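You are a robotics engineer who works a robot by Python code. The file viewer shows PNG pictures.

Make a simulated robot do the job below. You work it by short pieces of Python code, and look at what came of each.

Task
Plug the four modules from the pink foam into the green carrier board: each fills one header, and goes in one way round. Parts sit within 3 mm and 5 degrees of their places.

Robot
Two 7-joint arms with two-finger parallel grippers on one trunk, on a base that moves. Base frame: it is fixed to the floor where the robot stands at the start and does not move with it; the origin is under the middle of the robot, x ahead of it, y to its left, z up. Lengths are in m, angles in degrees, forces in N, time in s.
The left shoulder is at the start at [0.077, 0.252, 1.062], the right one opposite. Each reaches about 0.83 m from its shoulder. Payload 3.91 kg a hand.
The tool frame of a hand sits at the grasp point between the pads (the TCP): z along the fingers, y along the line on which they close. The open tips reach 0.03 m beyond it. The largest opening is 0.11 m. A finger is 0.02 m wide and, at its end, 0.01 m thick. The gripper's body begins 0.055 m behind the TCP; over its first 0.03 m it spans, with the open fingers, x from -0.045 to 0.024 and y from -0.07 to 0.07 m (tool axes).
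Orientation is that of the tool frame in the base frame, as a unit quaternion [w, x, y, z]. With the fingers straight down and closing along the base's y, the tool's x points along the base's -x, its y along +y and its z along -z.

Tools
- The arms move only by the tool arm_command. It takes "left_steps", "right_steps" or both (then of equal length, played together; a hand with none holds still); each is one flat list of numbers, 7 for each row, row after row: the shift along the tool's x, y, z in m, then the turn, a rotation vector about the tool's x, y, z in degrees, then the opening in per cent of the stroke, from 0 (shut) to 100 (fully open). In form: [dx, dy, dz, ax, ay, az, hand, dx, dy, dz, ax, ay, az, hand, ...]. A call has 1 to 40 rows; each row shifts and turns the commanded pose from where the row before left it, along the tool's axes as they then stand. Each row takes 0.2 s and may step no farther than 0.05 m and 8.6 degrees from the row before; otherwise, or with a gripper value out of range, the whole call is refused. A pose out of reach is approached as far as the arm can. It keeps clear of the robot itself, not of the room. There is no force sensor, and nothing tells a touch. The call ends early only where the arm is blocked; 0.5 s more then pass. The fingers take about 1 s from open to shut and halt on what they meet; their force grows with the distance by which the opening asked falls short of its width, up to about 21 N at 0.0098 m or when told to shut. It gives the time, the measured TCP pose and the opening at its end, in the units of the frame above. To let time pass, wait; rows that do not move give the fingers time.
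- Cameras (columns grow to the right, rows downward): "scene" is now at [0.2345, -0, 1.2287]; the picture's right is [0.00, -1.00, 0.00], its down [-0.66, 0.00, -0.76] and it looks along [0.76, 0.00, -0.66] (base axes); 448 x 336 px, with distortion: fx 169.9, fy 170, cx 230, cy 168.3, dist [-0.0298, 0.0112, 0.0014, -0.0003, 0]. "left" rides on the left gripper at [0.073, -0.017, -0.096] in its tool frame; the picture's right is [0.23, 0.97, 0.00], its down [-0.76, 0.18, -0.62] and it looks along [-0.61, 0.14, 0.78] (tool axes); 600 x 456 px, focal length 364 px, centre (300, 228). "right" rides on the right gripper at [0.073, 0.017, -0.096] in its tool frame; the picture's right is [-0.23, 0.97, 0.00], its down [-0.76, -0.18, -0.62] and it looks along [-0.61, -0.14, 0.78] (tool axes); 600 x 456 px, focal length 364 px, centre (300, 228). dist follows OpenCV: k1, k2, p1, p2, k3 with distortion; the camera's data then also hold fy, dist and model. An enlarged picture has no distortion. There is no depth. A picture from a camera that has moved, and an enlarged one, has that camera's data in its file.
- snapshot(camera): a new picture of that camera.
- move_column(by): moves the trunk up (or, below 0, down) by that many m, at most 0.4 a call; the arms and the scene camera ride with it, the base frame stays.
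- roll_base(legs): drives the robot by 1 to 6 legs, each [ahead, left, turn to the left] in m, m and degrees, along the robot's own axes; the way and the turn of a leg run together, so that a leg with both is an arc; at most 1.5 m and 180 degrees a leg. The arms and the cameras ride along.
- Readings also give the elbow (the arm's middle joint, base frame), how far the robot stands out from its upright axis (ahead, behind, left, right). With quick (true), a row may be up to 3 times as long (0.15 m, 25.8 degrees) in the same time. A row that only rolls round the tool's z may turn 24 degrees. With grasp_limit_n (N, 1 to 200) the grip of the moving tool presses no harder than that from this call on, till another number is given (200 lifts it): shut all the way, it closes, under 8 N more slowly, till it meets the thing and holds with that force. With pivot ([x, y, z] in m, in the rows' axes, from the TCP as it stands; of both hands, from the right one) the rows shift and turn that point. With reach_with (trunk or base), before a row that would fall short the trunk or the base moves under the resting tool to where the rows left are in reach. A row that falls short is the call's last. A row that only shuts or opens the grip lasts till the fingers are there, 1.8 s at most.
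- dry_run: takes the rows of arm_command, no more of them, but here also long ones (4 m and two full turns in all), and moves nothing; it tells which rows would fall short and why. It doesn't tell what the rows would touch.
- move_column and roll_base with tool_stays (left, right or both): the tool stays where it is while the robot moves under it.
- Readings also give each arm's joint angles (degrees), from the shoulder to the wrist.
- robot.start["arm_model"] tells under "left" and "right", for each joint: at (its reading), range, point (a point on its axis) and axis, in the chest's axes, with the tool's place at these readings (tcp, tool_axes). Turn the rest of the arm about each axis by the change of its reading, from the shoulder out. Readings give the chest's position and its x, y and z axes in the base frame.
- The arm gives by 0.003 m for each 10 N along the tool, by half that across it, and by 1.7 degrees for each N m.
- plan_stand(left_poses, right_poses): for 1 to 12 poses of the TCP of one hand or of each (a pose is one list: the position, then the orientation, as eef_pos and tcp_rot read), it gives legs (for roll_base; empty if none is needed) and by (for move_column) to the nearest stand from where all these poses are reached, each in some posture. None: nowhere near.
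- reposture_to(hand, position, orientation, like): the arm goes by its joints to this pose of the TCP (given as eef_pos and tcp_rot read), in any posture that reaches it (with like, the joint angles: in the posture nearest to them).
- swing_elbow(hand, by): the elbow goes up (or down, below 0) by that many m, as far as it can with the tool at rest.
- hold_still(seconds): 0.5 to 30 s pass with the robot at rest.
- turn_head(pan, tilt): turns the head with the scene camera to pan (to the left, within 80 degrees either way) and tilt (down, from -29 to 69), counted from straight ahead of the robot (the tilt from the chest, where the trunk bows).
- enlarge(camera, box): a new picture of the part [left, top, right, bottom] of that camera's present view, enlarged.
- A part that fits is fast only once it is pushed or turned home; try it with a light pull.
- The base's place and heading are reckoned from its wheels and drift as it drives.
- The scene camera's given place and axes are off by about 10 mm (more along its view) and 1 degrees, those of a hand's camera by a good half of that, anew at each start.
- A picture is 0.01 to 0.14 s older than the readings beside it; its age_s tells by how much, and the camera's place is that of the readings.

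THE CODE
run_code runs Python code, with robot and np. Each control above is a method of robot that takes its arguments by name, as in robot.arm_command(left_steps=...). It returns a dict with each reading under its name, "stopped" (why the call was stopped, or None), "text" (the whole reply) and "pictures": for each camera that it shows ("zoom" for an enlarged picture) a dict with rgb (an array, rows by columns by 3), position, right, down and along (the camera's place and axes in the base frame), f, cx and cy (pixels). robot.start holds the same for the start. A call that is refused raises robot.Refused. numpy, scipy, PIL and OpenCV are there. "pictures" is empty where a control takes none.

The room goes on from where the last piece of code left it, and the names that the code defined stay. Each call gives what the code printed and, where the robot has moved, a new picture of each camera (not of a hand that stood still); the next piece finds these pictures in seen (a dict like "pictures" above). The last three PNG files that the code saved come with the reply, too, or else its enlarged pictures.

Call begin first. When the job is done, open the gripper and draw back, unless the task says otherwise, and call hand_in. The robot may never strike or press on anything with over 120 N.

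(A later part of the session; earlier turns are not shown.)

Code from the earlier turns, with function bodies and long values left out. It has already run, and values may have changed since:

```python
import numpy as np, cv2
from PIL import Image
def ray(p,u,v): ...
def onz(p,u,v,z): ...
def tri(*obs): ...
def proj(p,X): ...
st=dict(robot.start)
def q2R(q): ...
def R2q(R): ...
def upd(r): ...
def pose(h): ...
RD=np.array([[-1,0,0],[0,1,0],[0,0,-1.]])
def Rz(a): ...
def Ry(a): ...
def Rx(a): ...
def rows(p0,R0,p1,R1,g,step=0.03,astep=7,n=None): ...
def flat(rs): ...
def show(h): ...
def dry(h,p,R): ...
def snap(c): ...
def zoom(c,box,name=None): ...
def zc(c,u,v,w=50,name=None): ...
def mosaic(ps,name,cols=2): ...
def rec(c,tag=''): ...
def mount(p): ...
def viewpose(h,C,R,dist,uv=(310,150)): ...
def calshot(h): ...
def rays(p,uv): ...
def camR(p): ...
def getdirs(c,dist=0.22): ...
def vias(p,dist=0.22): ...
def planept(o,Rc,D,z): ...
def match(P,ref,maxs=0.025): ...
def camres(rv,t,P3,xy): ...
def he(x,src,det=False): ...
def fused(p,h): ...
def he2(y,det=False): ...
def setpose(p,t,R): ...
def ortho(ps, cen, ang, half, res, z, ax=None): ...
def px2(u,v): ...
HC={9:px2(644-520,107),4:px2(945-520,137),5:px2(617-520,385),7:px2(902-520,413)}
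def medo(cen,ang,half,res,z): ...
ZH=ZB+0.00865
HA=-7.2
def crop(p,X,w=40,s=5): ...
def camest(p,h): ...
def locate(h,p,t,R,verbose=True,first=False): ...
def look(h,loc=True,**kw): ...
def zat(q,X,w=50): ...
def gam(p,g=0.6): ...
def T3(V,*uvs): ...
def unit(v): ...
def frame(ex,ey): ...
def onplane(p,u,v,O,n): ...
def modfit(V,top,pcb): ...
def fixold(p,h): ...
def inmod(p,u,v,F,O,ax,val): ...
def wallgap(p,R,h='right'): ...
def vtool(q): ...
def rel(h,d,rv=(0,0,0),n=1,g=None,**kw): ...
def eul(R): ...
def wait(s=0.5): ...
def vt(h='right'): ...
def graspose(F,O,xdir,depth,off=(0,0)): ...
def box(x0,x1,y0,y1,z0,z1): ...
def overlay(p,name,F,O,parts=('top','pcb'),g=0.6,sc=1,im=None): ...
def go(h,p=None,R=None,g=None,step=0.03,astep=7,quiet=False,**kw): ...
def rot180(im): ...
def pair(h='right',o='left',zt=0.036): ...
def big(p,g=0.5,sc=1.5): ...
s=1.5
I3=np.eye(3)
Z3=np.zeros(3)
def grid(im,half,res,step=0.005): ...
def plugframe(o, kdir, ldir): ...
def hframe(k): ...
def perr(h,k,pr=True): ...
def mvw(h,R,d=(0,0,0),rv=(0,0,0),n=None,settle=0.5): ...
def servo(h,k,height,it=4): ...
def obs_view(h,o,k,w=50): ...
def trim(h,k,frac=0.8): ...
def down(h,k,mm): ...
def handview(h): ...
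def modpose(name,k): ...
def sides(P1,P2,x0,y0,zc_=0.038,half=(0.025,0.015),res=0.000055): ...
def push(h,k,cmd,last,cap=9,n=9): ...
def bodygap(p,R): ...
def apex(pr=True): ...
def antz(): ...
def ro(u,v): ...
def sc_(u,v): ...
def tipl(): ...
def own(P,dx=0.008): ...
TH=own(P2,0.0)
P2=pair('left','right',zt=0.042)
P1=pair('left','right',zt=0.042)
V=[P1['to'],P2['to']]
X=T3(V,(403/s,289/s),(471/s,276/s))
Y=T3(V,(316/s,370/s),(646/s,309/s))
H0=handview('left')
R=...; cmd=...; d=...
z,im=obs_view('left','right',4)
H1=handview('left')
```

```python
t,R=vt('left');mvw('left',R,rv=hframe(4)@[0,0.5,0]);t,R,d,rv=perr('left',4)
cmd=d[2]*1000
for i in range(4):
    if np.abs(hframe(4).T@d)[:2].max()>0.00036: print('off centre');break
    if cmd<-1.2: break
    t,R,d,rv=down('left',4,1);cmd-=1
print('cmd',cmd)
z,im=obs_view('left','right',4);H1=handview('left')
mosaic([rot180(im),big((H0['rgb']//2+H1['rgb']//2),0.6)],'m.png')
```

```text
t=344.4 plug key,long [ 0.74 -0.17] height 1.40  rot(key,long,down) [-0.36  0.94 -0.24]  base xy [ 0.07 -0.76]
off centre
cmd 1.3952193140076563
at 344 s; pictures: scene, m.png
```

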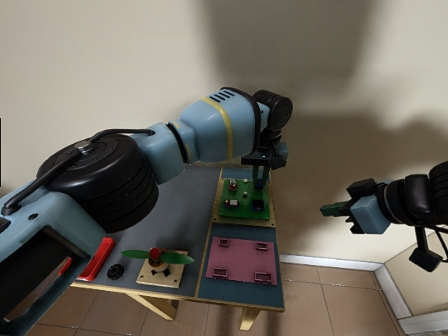

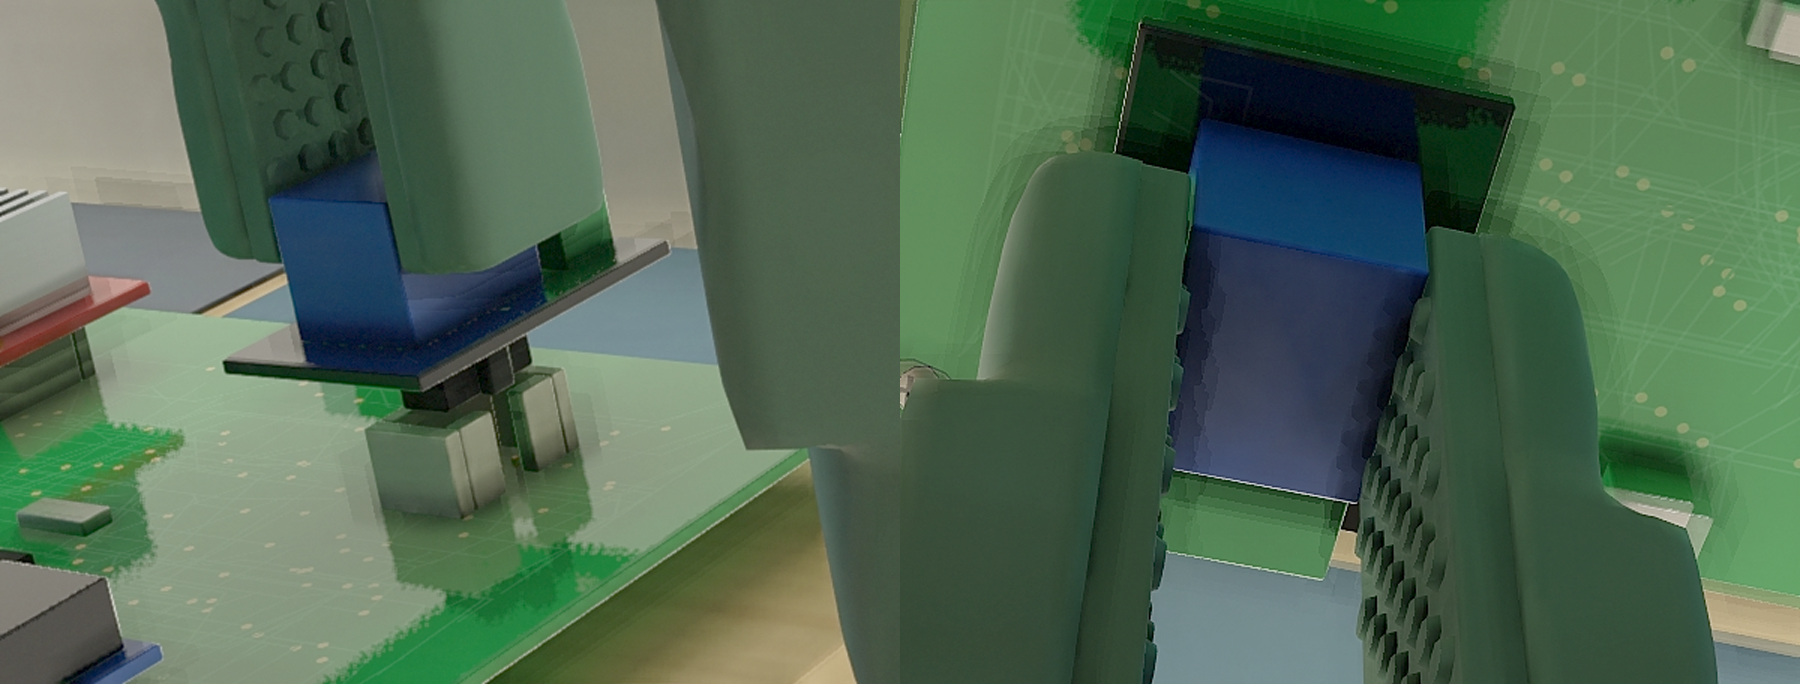

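```python
def centre(h,k,tol=0.28,n=8):
    H=hframe(k)
    t,R,d,rv=perr(h,k,False)
    for i in range(n):
        e=(H.T@d*1000)[:2];r=(H.T@rv)[:2]
        if np.abs(e).max()<tol: return t,R,d,rv,True
        w=np.zeros(3);m=np.zeros(3)
        for ax,(j,sg) in enumerate(((1,1),(0,-1))):
            if abs(e[ax])<tol: continue
            stp=-np.sign(e[ax])*sg*0.5
            if abs(r[j]+stp)<1.05: w[j]=stp
            else: m[ax]=-np.sign(e[ax])*0.001;w[j]=-stp
        mvw(h,R,np.round(H@m,3),H@w);t,R,d,rv=perr(h,k)
    return t,R,d,rv,False
t,R,d,rv,ok=centre('left',4)
if ok:
    t,R,d,rv=down('left',4,1)
    if d[2]>0.0002: t,R,d,rv,ok=centre('left',4,0.33)
    cmd=d[2]*1000
    if ok:
        for i in range(2): t,R,d,rv=down('left',4,1);cmd-=1
print(ok,cmd)
z,im=obs_view('left','right',4);H1=handview('left')
mosaic([rot180(im),big((H0['rgb']//2+H1['rgb']//2),0.6)],'m.png')
```

```text
t=345.1 plug key,long [ 0.74 -0.19] height 1.39  rot(key,long,down) [-0.36  0.93 -0.24]  base xy [ 0.1  -0.76]
t=346.3 plug key,long [-0.63 -0.17] height 1.85  rot(key,long,down) [ 0.01  0.11 -0.25]  base xy [0.25 0.61]
t=347.2 plug key,long [ 0.67 -0.09] height 1.73  rot(key,long,down) [-0.43  0.68 -0.24]  base xy [ 0.   -0.68]
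t=348.2 plug key,long [-0.68 -0.19] height 1.72  rot(key,long,down) [-0.01  0.12 -0.26]  base xy [0.27 0.65]
t=349.3 plug key,long [ 0.3 -0. ] height 1.73  rot(key,long,down) [-0.44  0.68 -0.25]  base xy [-0.04 -0.3 ]
t=350.2 plug key,long [ 0.1  -0.18] height 1.73  rot(key,long,down) [ 0.    0.12 -0.25]  base xy [ 0.17 -0.12]
t=351.4 plug key,long [ 0.08 -0.15] height 0.74  rot(key,long,down) [-0.    0.1  -0.25]  base xy [ 0.14 -0.1 ]
t=352.5 plug key,long [ 0.08 -0.12] height 0.15  rot(key,long,down) [ 0.    0.11 -0.25]  base xy [ 0.11 -0.09]
t=353.5 plug key,long [ 0.08 -0.09] height -0.21  rot(key,long,down) [ 0.02  0.12 -0.25]  base xy [ 0.08 -0.09]
True -1.2550656116542251
at 354 s; pictures: scene, m.png
```

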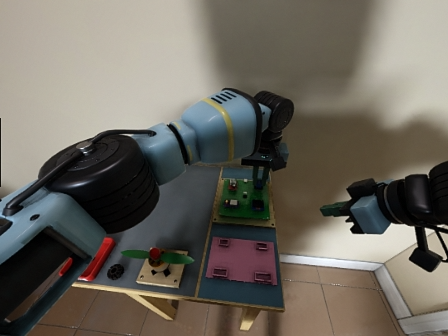

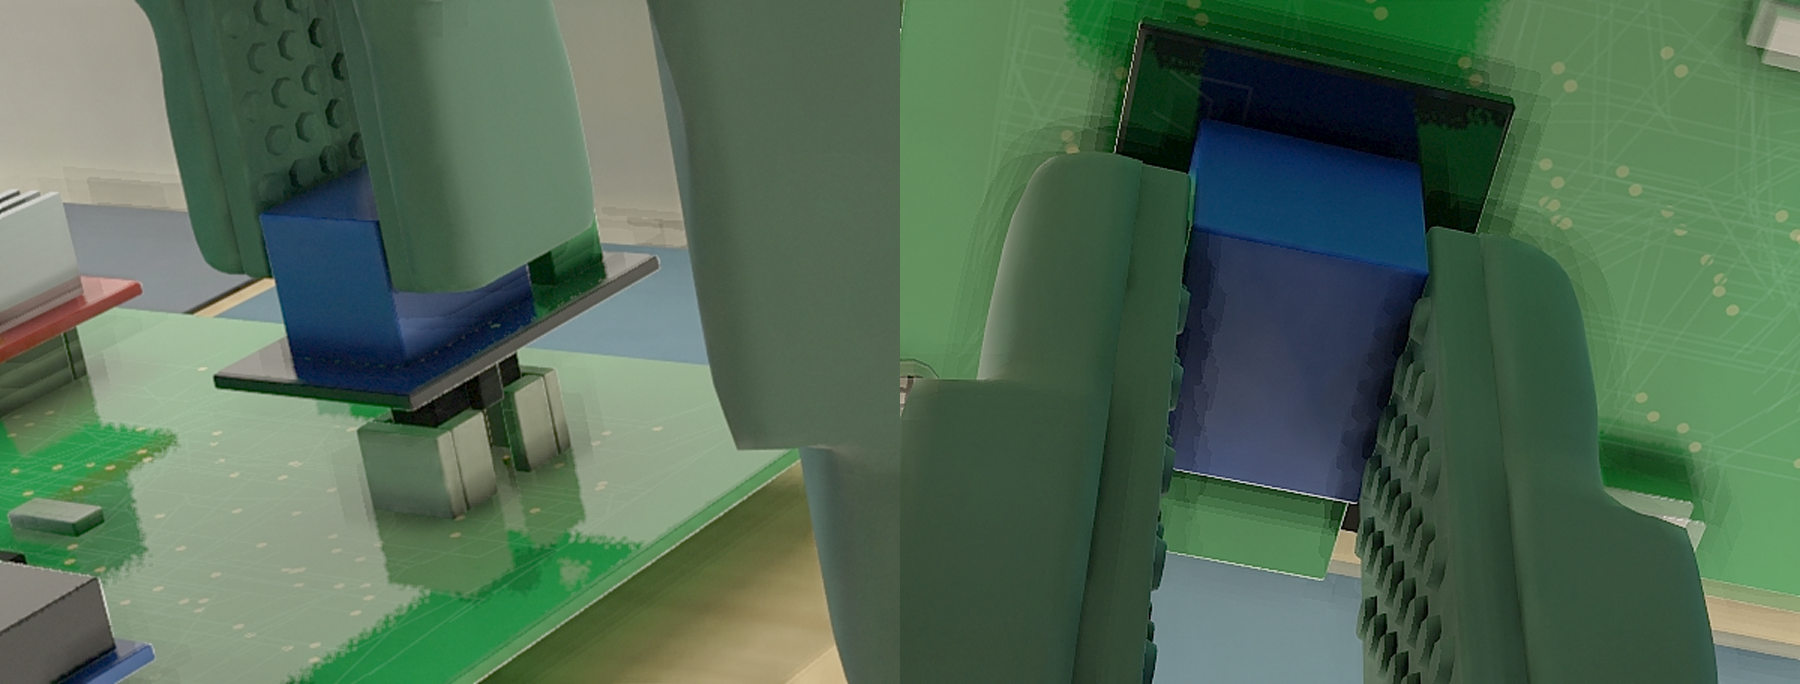

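```python
cmd,hh=push('left',4,cmd,-0.21)
z,im=obs_view('left','right',4);H1=handview('left')
mosaic([rot180(im),big((H0['rgb']//2+H1['rgb']//2),0.6)],'m.png')
```

```text
t=354.6 plug key,long [ 0.09 -0.23] height -1.24  rot(key,long,down) [ 0.08  0.13 -0.24]  base xy [ 0.21 -0.11]
  cmd -3.3 lag 2.0
t=355.7 plug key,long [ 0.09 -0.24] height -1.90  rot(key,long,down) [ 0.15  0.15 -0.25]  base xy [ 0.23 -0.12]
  cmd -5.3 lag 3.4
t=357.0 plug key,long [ 0.09 -0.27] height -2.96  rot(key,long,down) [ 0.16  0.11 -0.26]  base xy [ 0.25 -0.12]
  cmd -7.3 lag 4.3
t=358.1 plug key,long [ 0.08 -0.29] height -3.44  rot(key,long,down) [ 0.27  0.15 -0.25]  base xy [ 0.27 -0.12]
  cmd -9.3 lag 5.8
t=359.2 plug key,long [ 0.09 -0.29] height -5.89  rot(key,long,down) [ 0.24  0.15 -0.26]  base xy [ 0.27 -0.13]
  cmd -11.3 lag 5.4
t=360.3 plug key,long [ 0.1  -0.28] height -7.60  rot(key,long,down) [ 0.22  0.16 -0.26]  base xy [ 0.26 -0.13]
  cmd -13.3 lag 5.7
t=361.4 plug key,long [ 0.1  -0.28] height -7.64  rot(key,long,down) [ 0.28  0.2  -0.25]  base xy [ 0.27 -0.13]
  cmd -15.3 lag 7.6
at 361 s; pictures: scene, left, m.png
```

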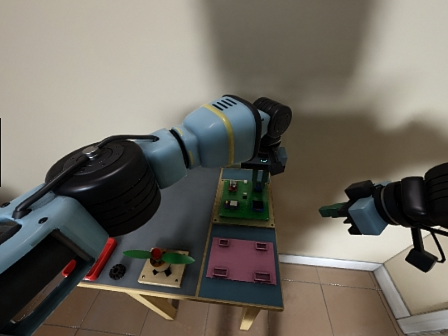

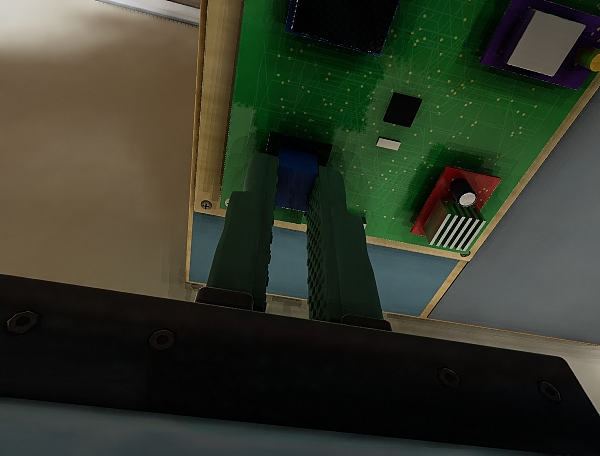

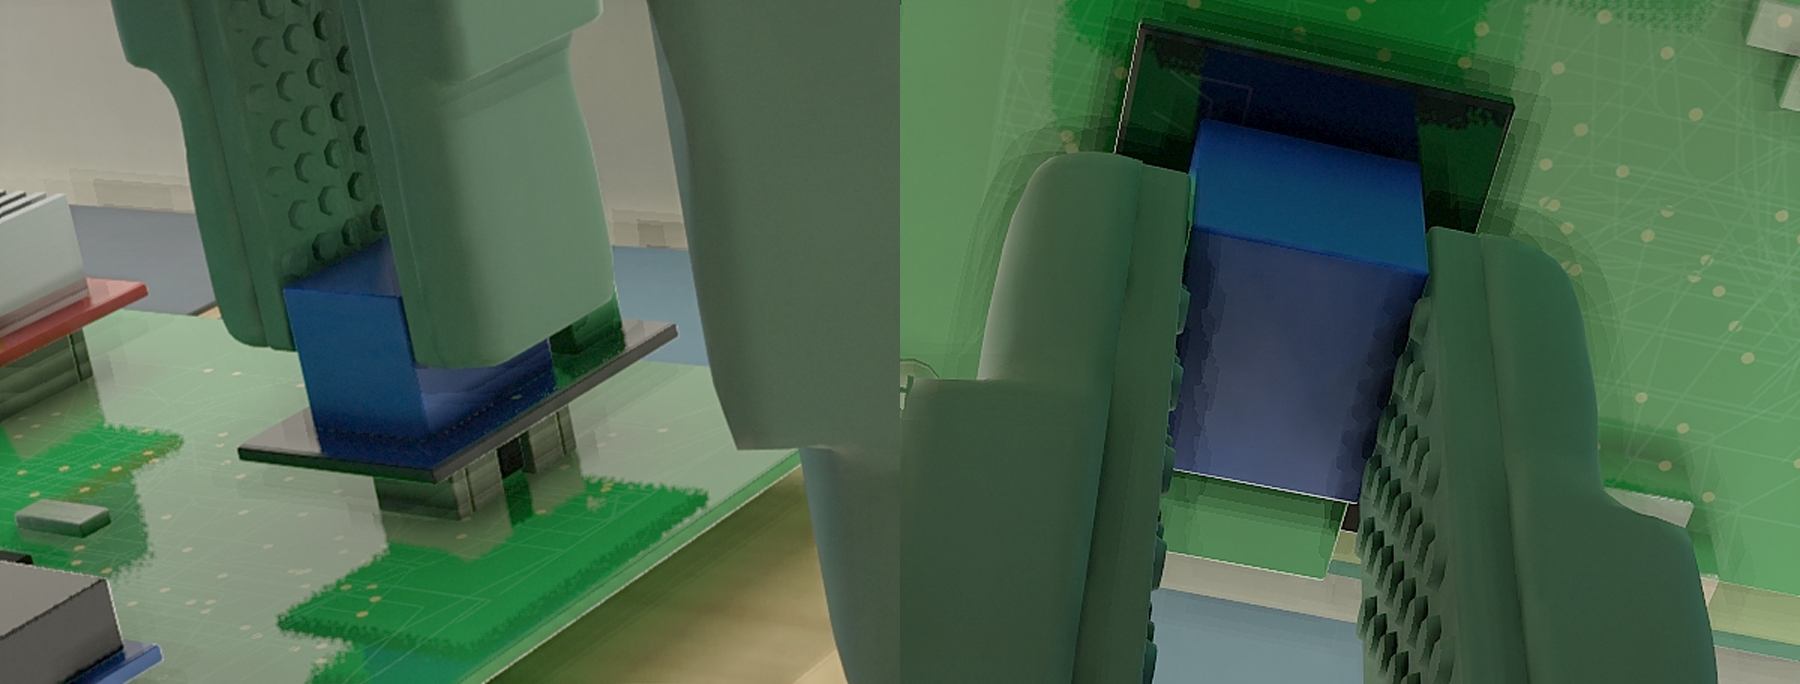

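```python
down('left',4,1)
down('left',4,-9);t,R,d,rv=down('left',4,-1)
assert d[2]<-0.0074
down('left',4,1)
rel('left',[0,0,0],g=25);wait()
t,R=vt('left');mvw('left',R,[-0.005,0.005,0.06])
go('left',[0.53,-0.045,0.94],Rz(HA)@RD,g=100);wait()
qo=look('right');q=look('left')
ims=[]
for nm,k in (('red',9),('relay',4),('purple',5),('blue',7)):
    F,O=modpose(nm,k);ims.append(overlay(zat(q,np.r_[HC[k],ZH+0.006],60),nm,F,O))
mosaic(ims,'m.png')
ims=[]
for nm,k in (('red',9),('relay',4),('purple',5),('blue',7)):
    F,O=modpose(nm,k);ims.append(rot180(overlay(zat(qo,np.r_[HC[k],ZH+0.004],50),nm,F,O)))
mosaic(ims,'m2.png')
```

```text
t=362.4 plug key,long [ 0.1 -0.3] height -7.69  rot(key,long,down) [ 0.35  0.31 -0.23]  base xy [ 0.28 -0.13]
t=364.8 plug key,long [ 0.09 -0.27] height -7.67  rot(key,long,down) [ 0.01  0.14 -0.25]  base xy [ 0.25 -0.13]
t=365.9 plug key,long [ 0.08 -0.26] height -7.67  rot(key,long,down) [-0.09  0.14 -0.24]  base xy [ 0.25 -0.11]
t=366.9 plug key,long [ 0.1  -0.26] height -7.65  rot(key,long,down) [-0.05  0.12 -0.24]  base xy [ 0.24 -0.13]
left t 371.3 pos [ 0.5285 -0.045   0.9402] rot(vs down) [-7.11  0.24  0.1 ] open 0.1096 J [125.2, 2.2, -82.8, 74.5, 91.3, -98.2, 65.4] stopped None
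right located n=55/58 rms=0.033px dt(mm) [-0.84  0.59 -0.61] dr [-0.09 -0.02  0.02]
left located n=121/138 rms=0.023px dt(mm) [ 0.49  0.38 -0.41] dr [ 0.   -0.03 -0.  ]
at 372 s; pictures: scene, left, m.png, m2.png
```

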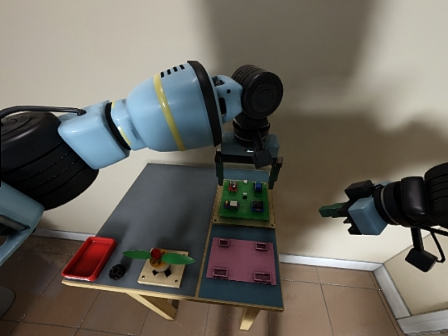

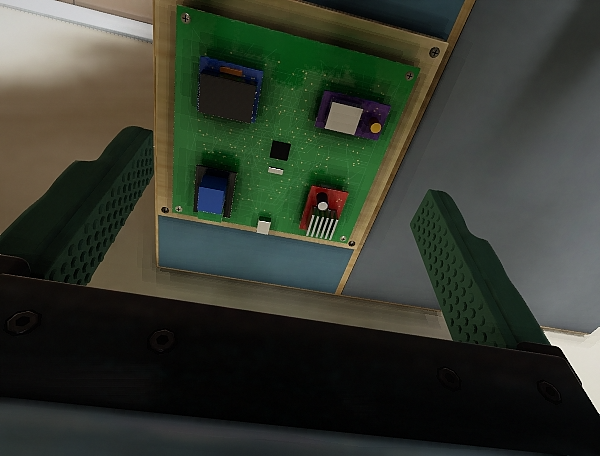

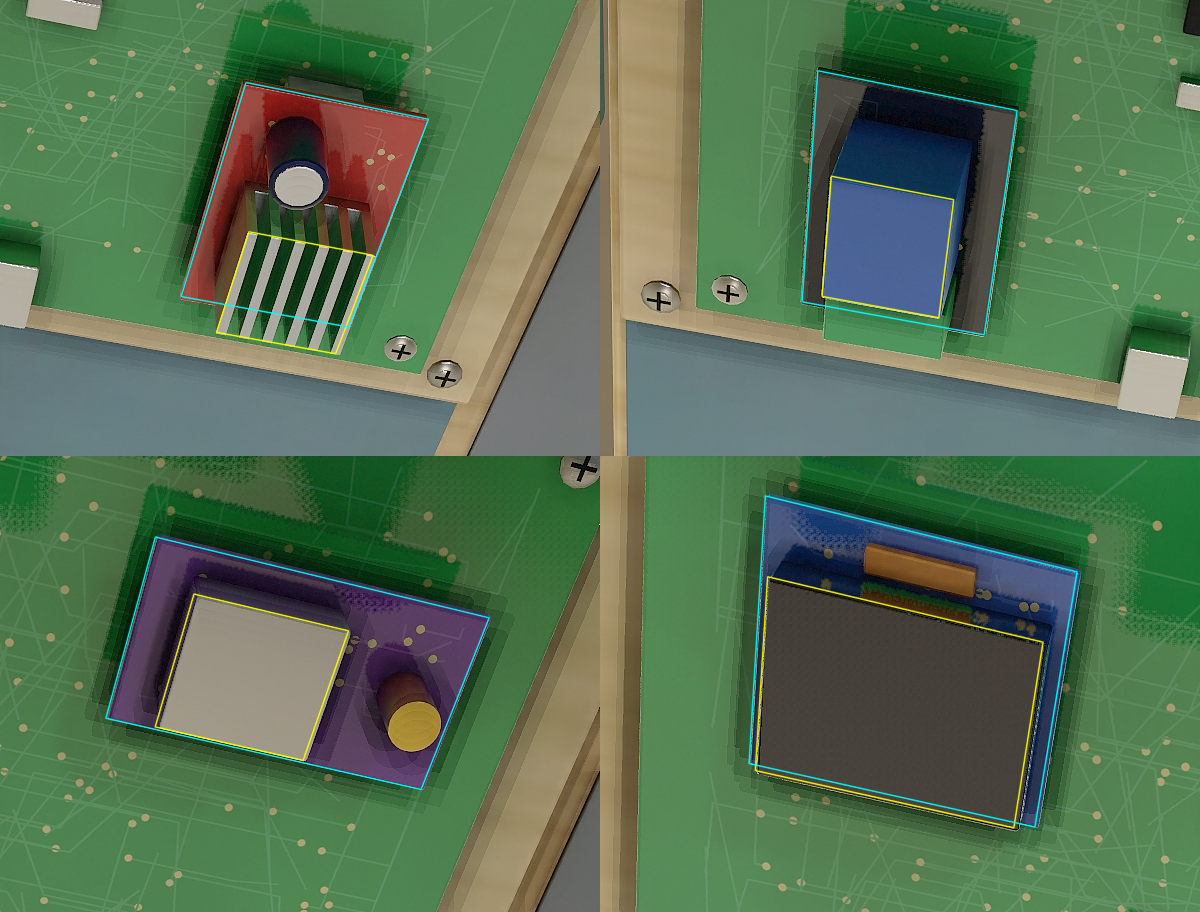

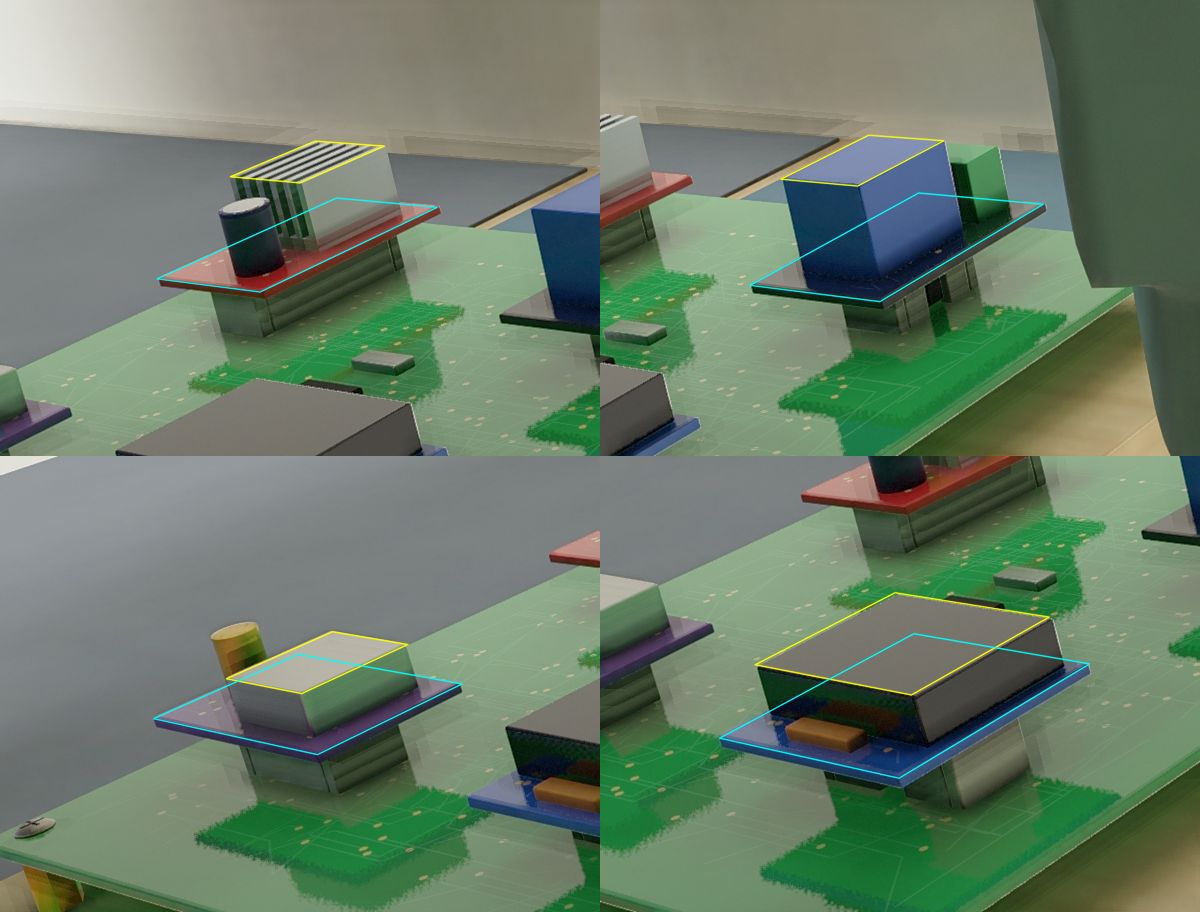

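```python
go('left',[0.47,0.05,1.02],RD,g=100)
go('left',[0.40,0.24,1.07],RD)
go('right',[0.42,-0.28,1.0],Rz(10)@Ry(-10)@RD)
go('right',[0.40,-0.27,1.06],RD,g=100);wait(1)
z=zoom('scene',[50,150,310,325]);print(st['left_opening'],st['right_opening'])
```

```text
left t 373.2 pos [0.4697 0.051  1.021 ] rot(vs down) [ 0.   -0.46 -0.11] open 0.1096 J [135.0, 20.5, -80.1, 98.4, 103.8, -101.9, 80.3] stopped None
left t 375.0 pos [0.4002 0.2406 1.0685] rot(vs down) [-0.11  0.34 -0.11] open 0.1096 J [143.0, 53.4, -77.4, 118.5, 116.3, -108.8, 70.8] stopped None
right t 376.9 pos [ 0.4204 -0.2806  0.998 ] rot(vs down) [ 10.04 -10.35  -0.22] open 0.0 J [130.7, 65.1, -74.9, 128.2, -81.5, 99.5, -126.1] stopped None
right t 378.0 pos [ 0.3999 -0.2702  1.0624] rot(vs down) [-0.23  0.11 -0.  ] open 0.1072 J [142.2, 58.5, -77.9, 119.5, -65.2, 109.5, -113.4] stopped None
0.1096 0.1099
at 379 s; pictures: scene, right, left, 3050_zoom.png
```

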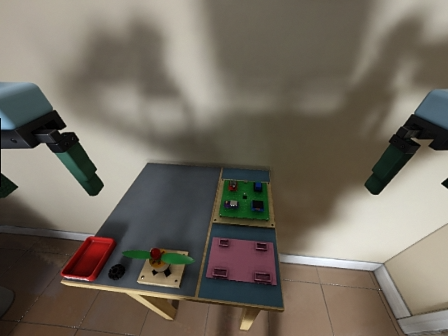

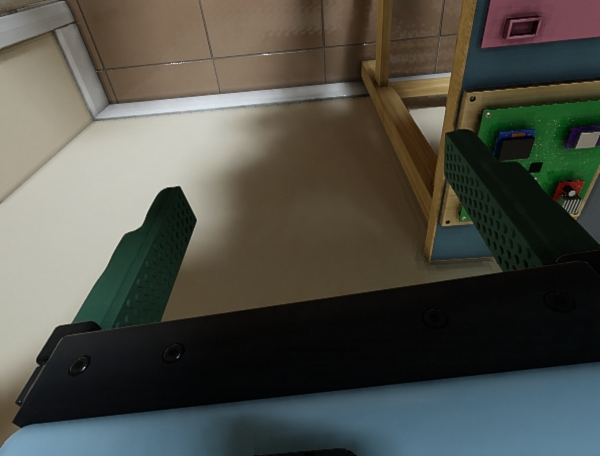

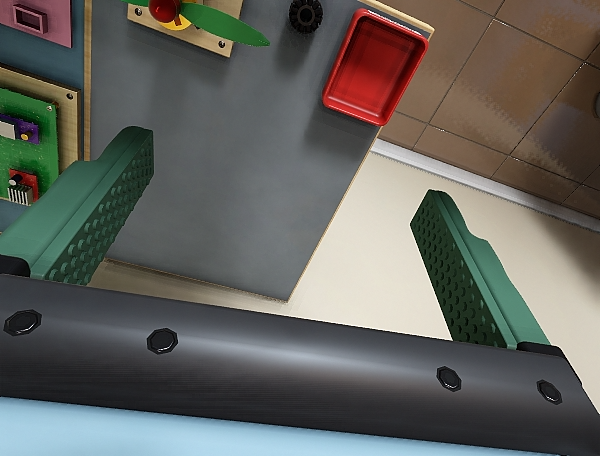

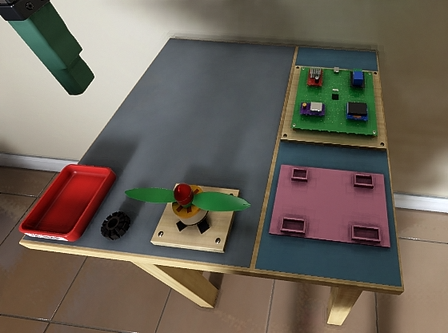

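Request:
hand_in()

```text
Handed in.
```

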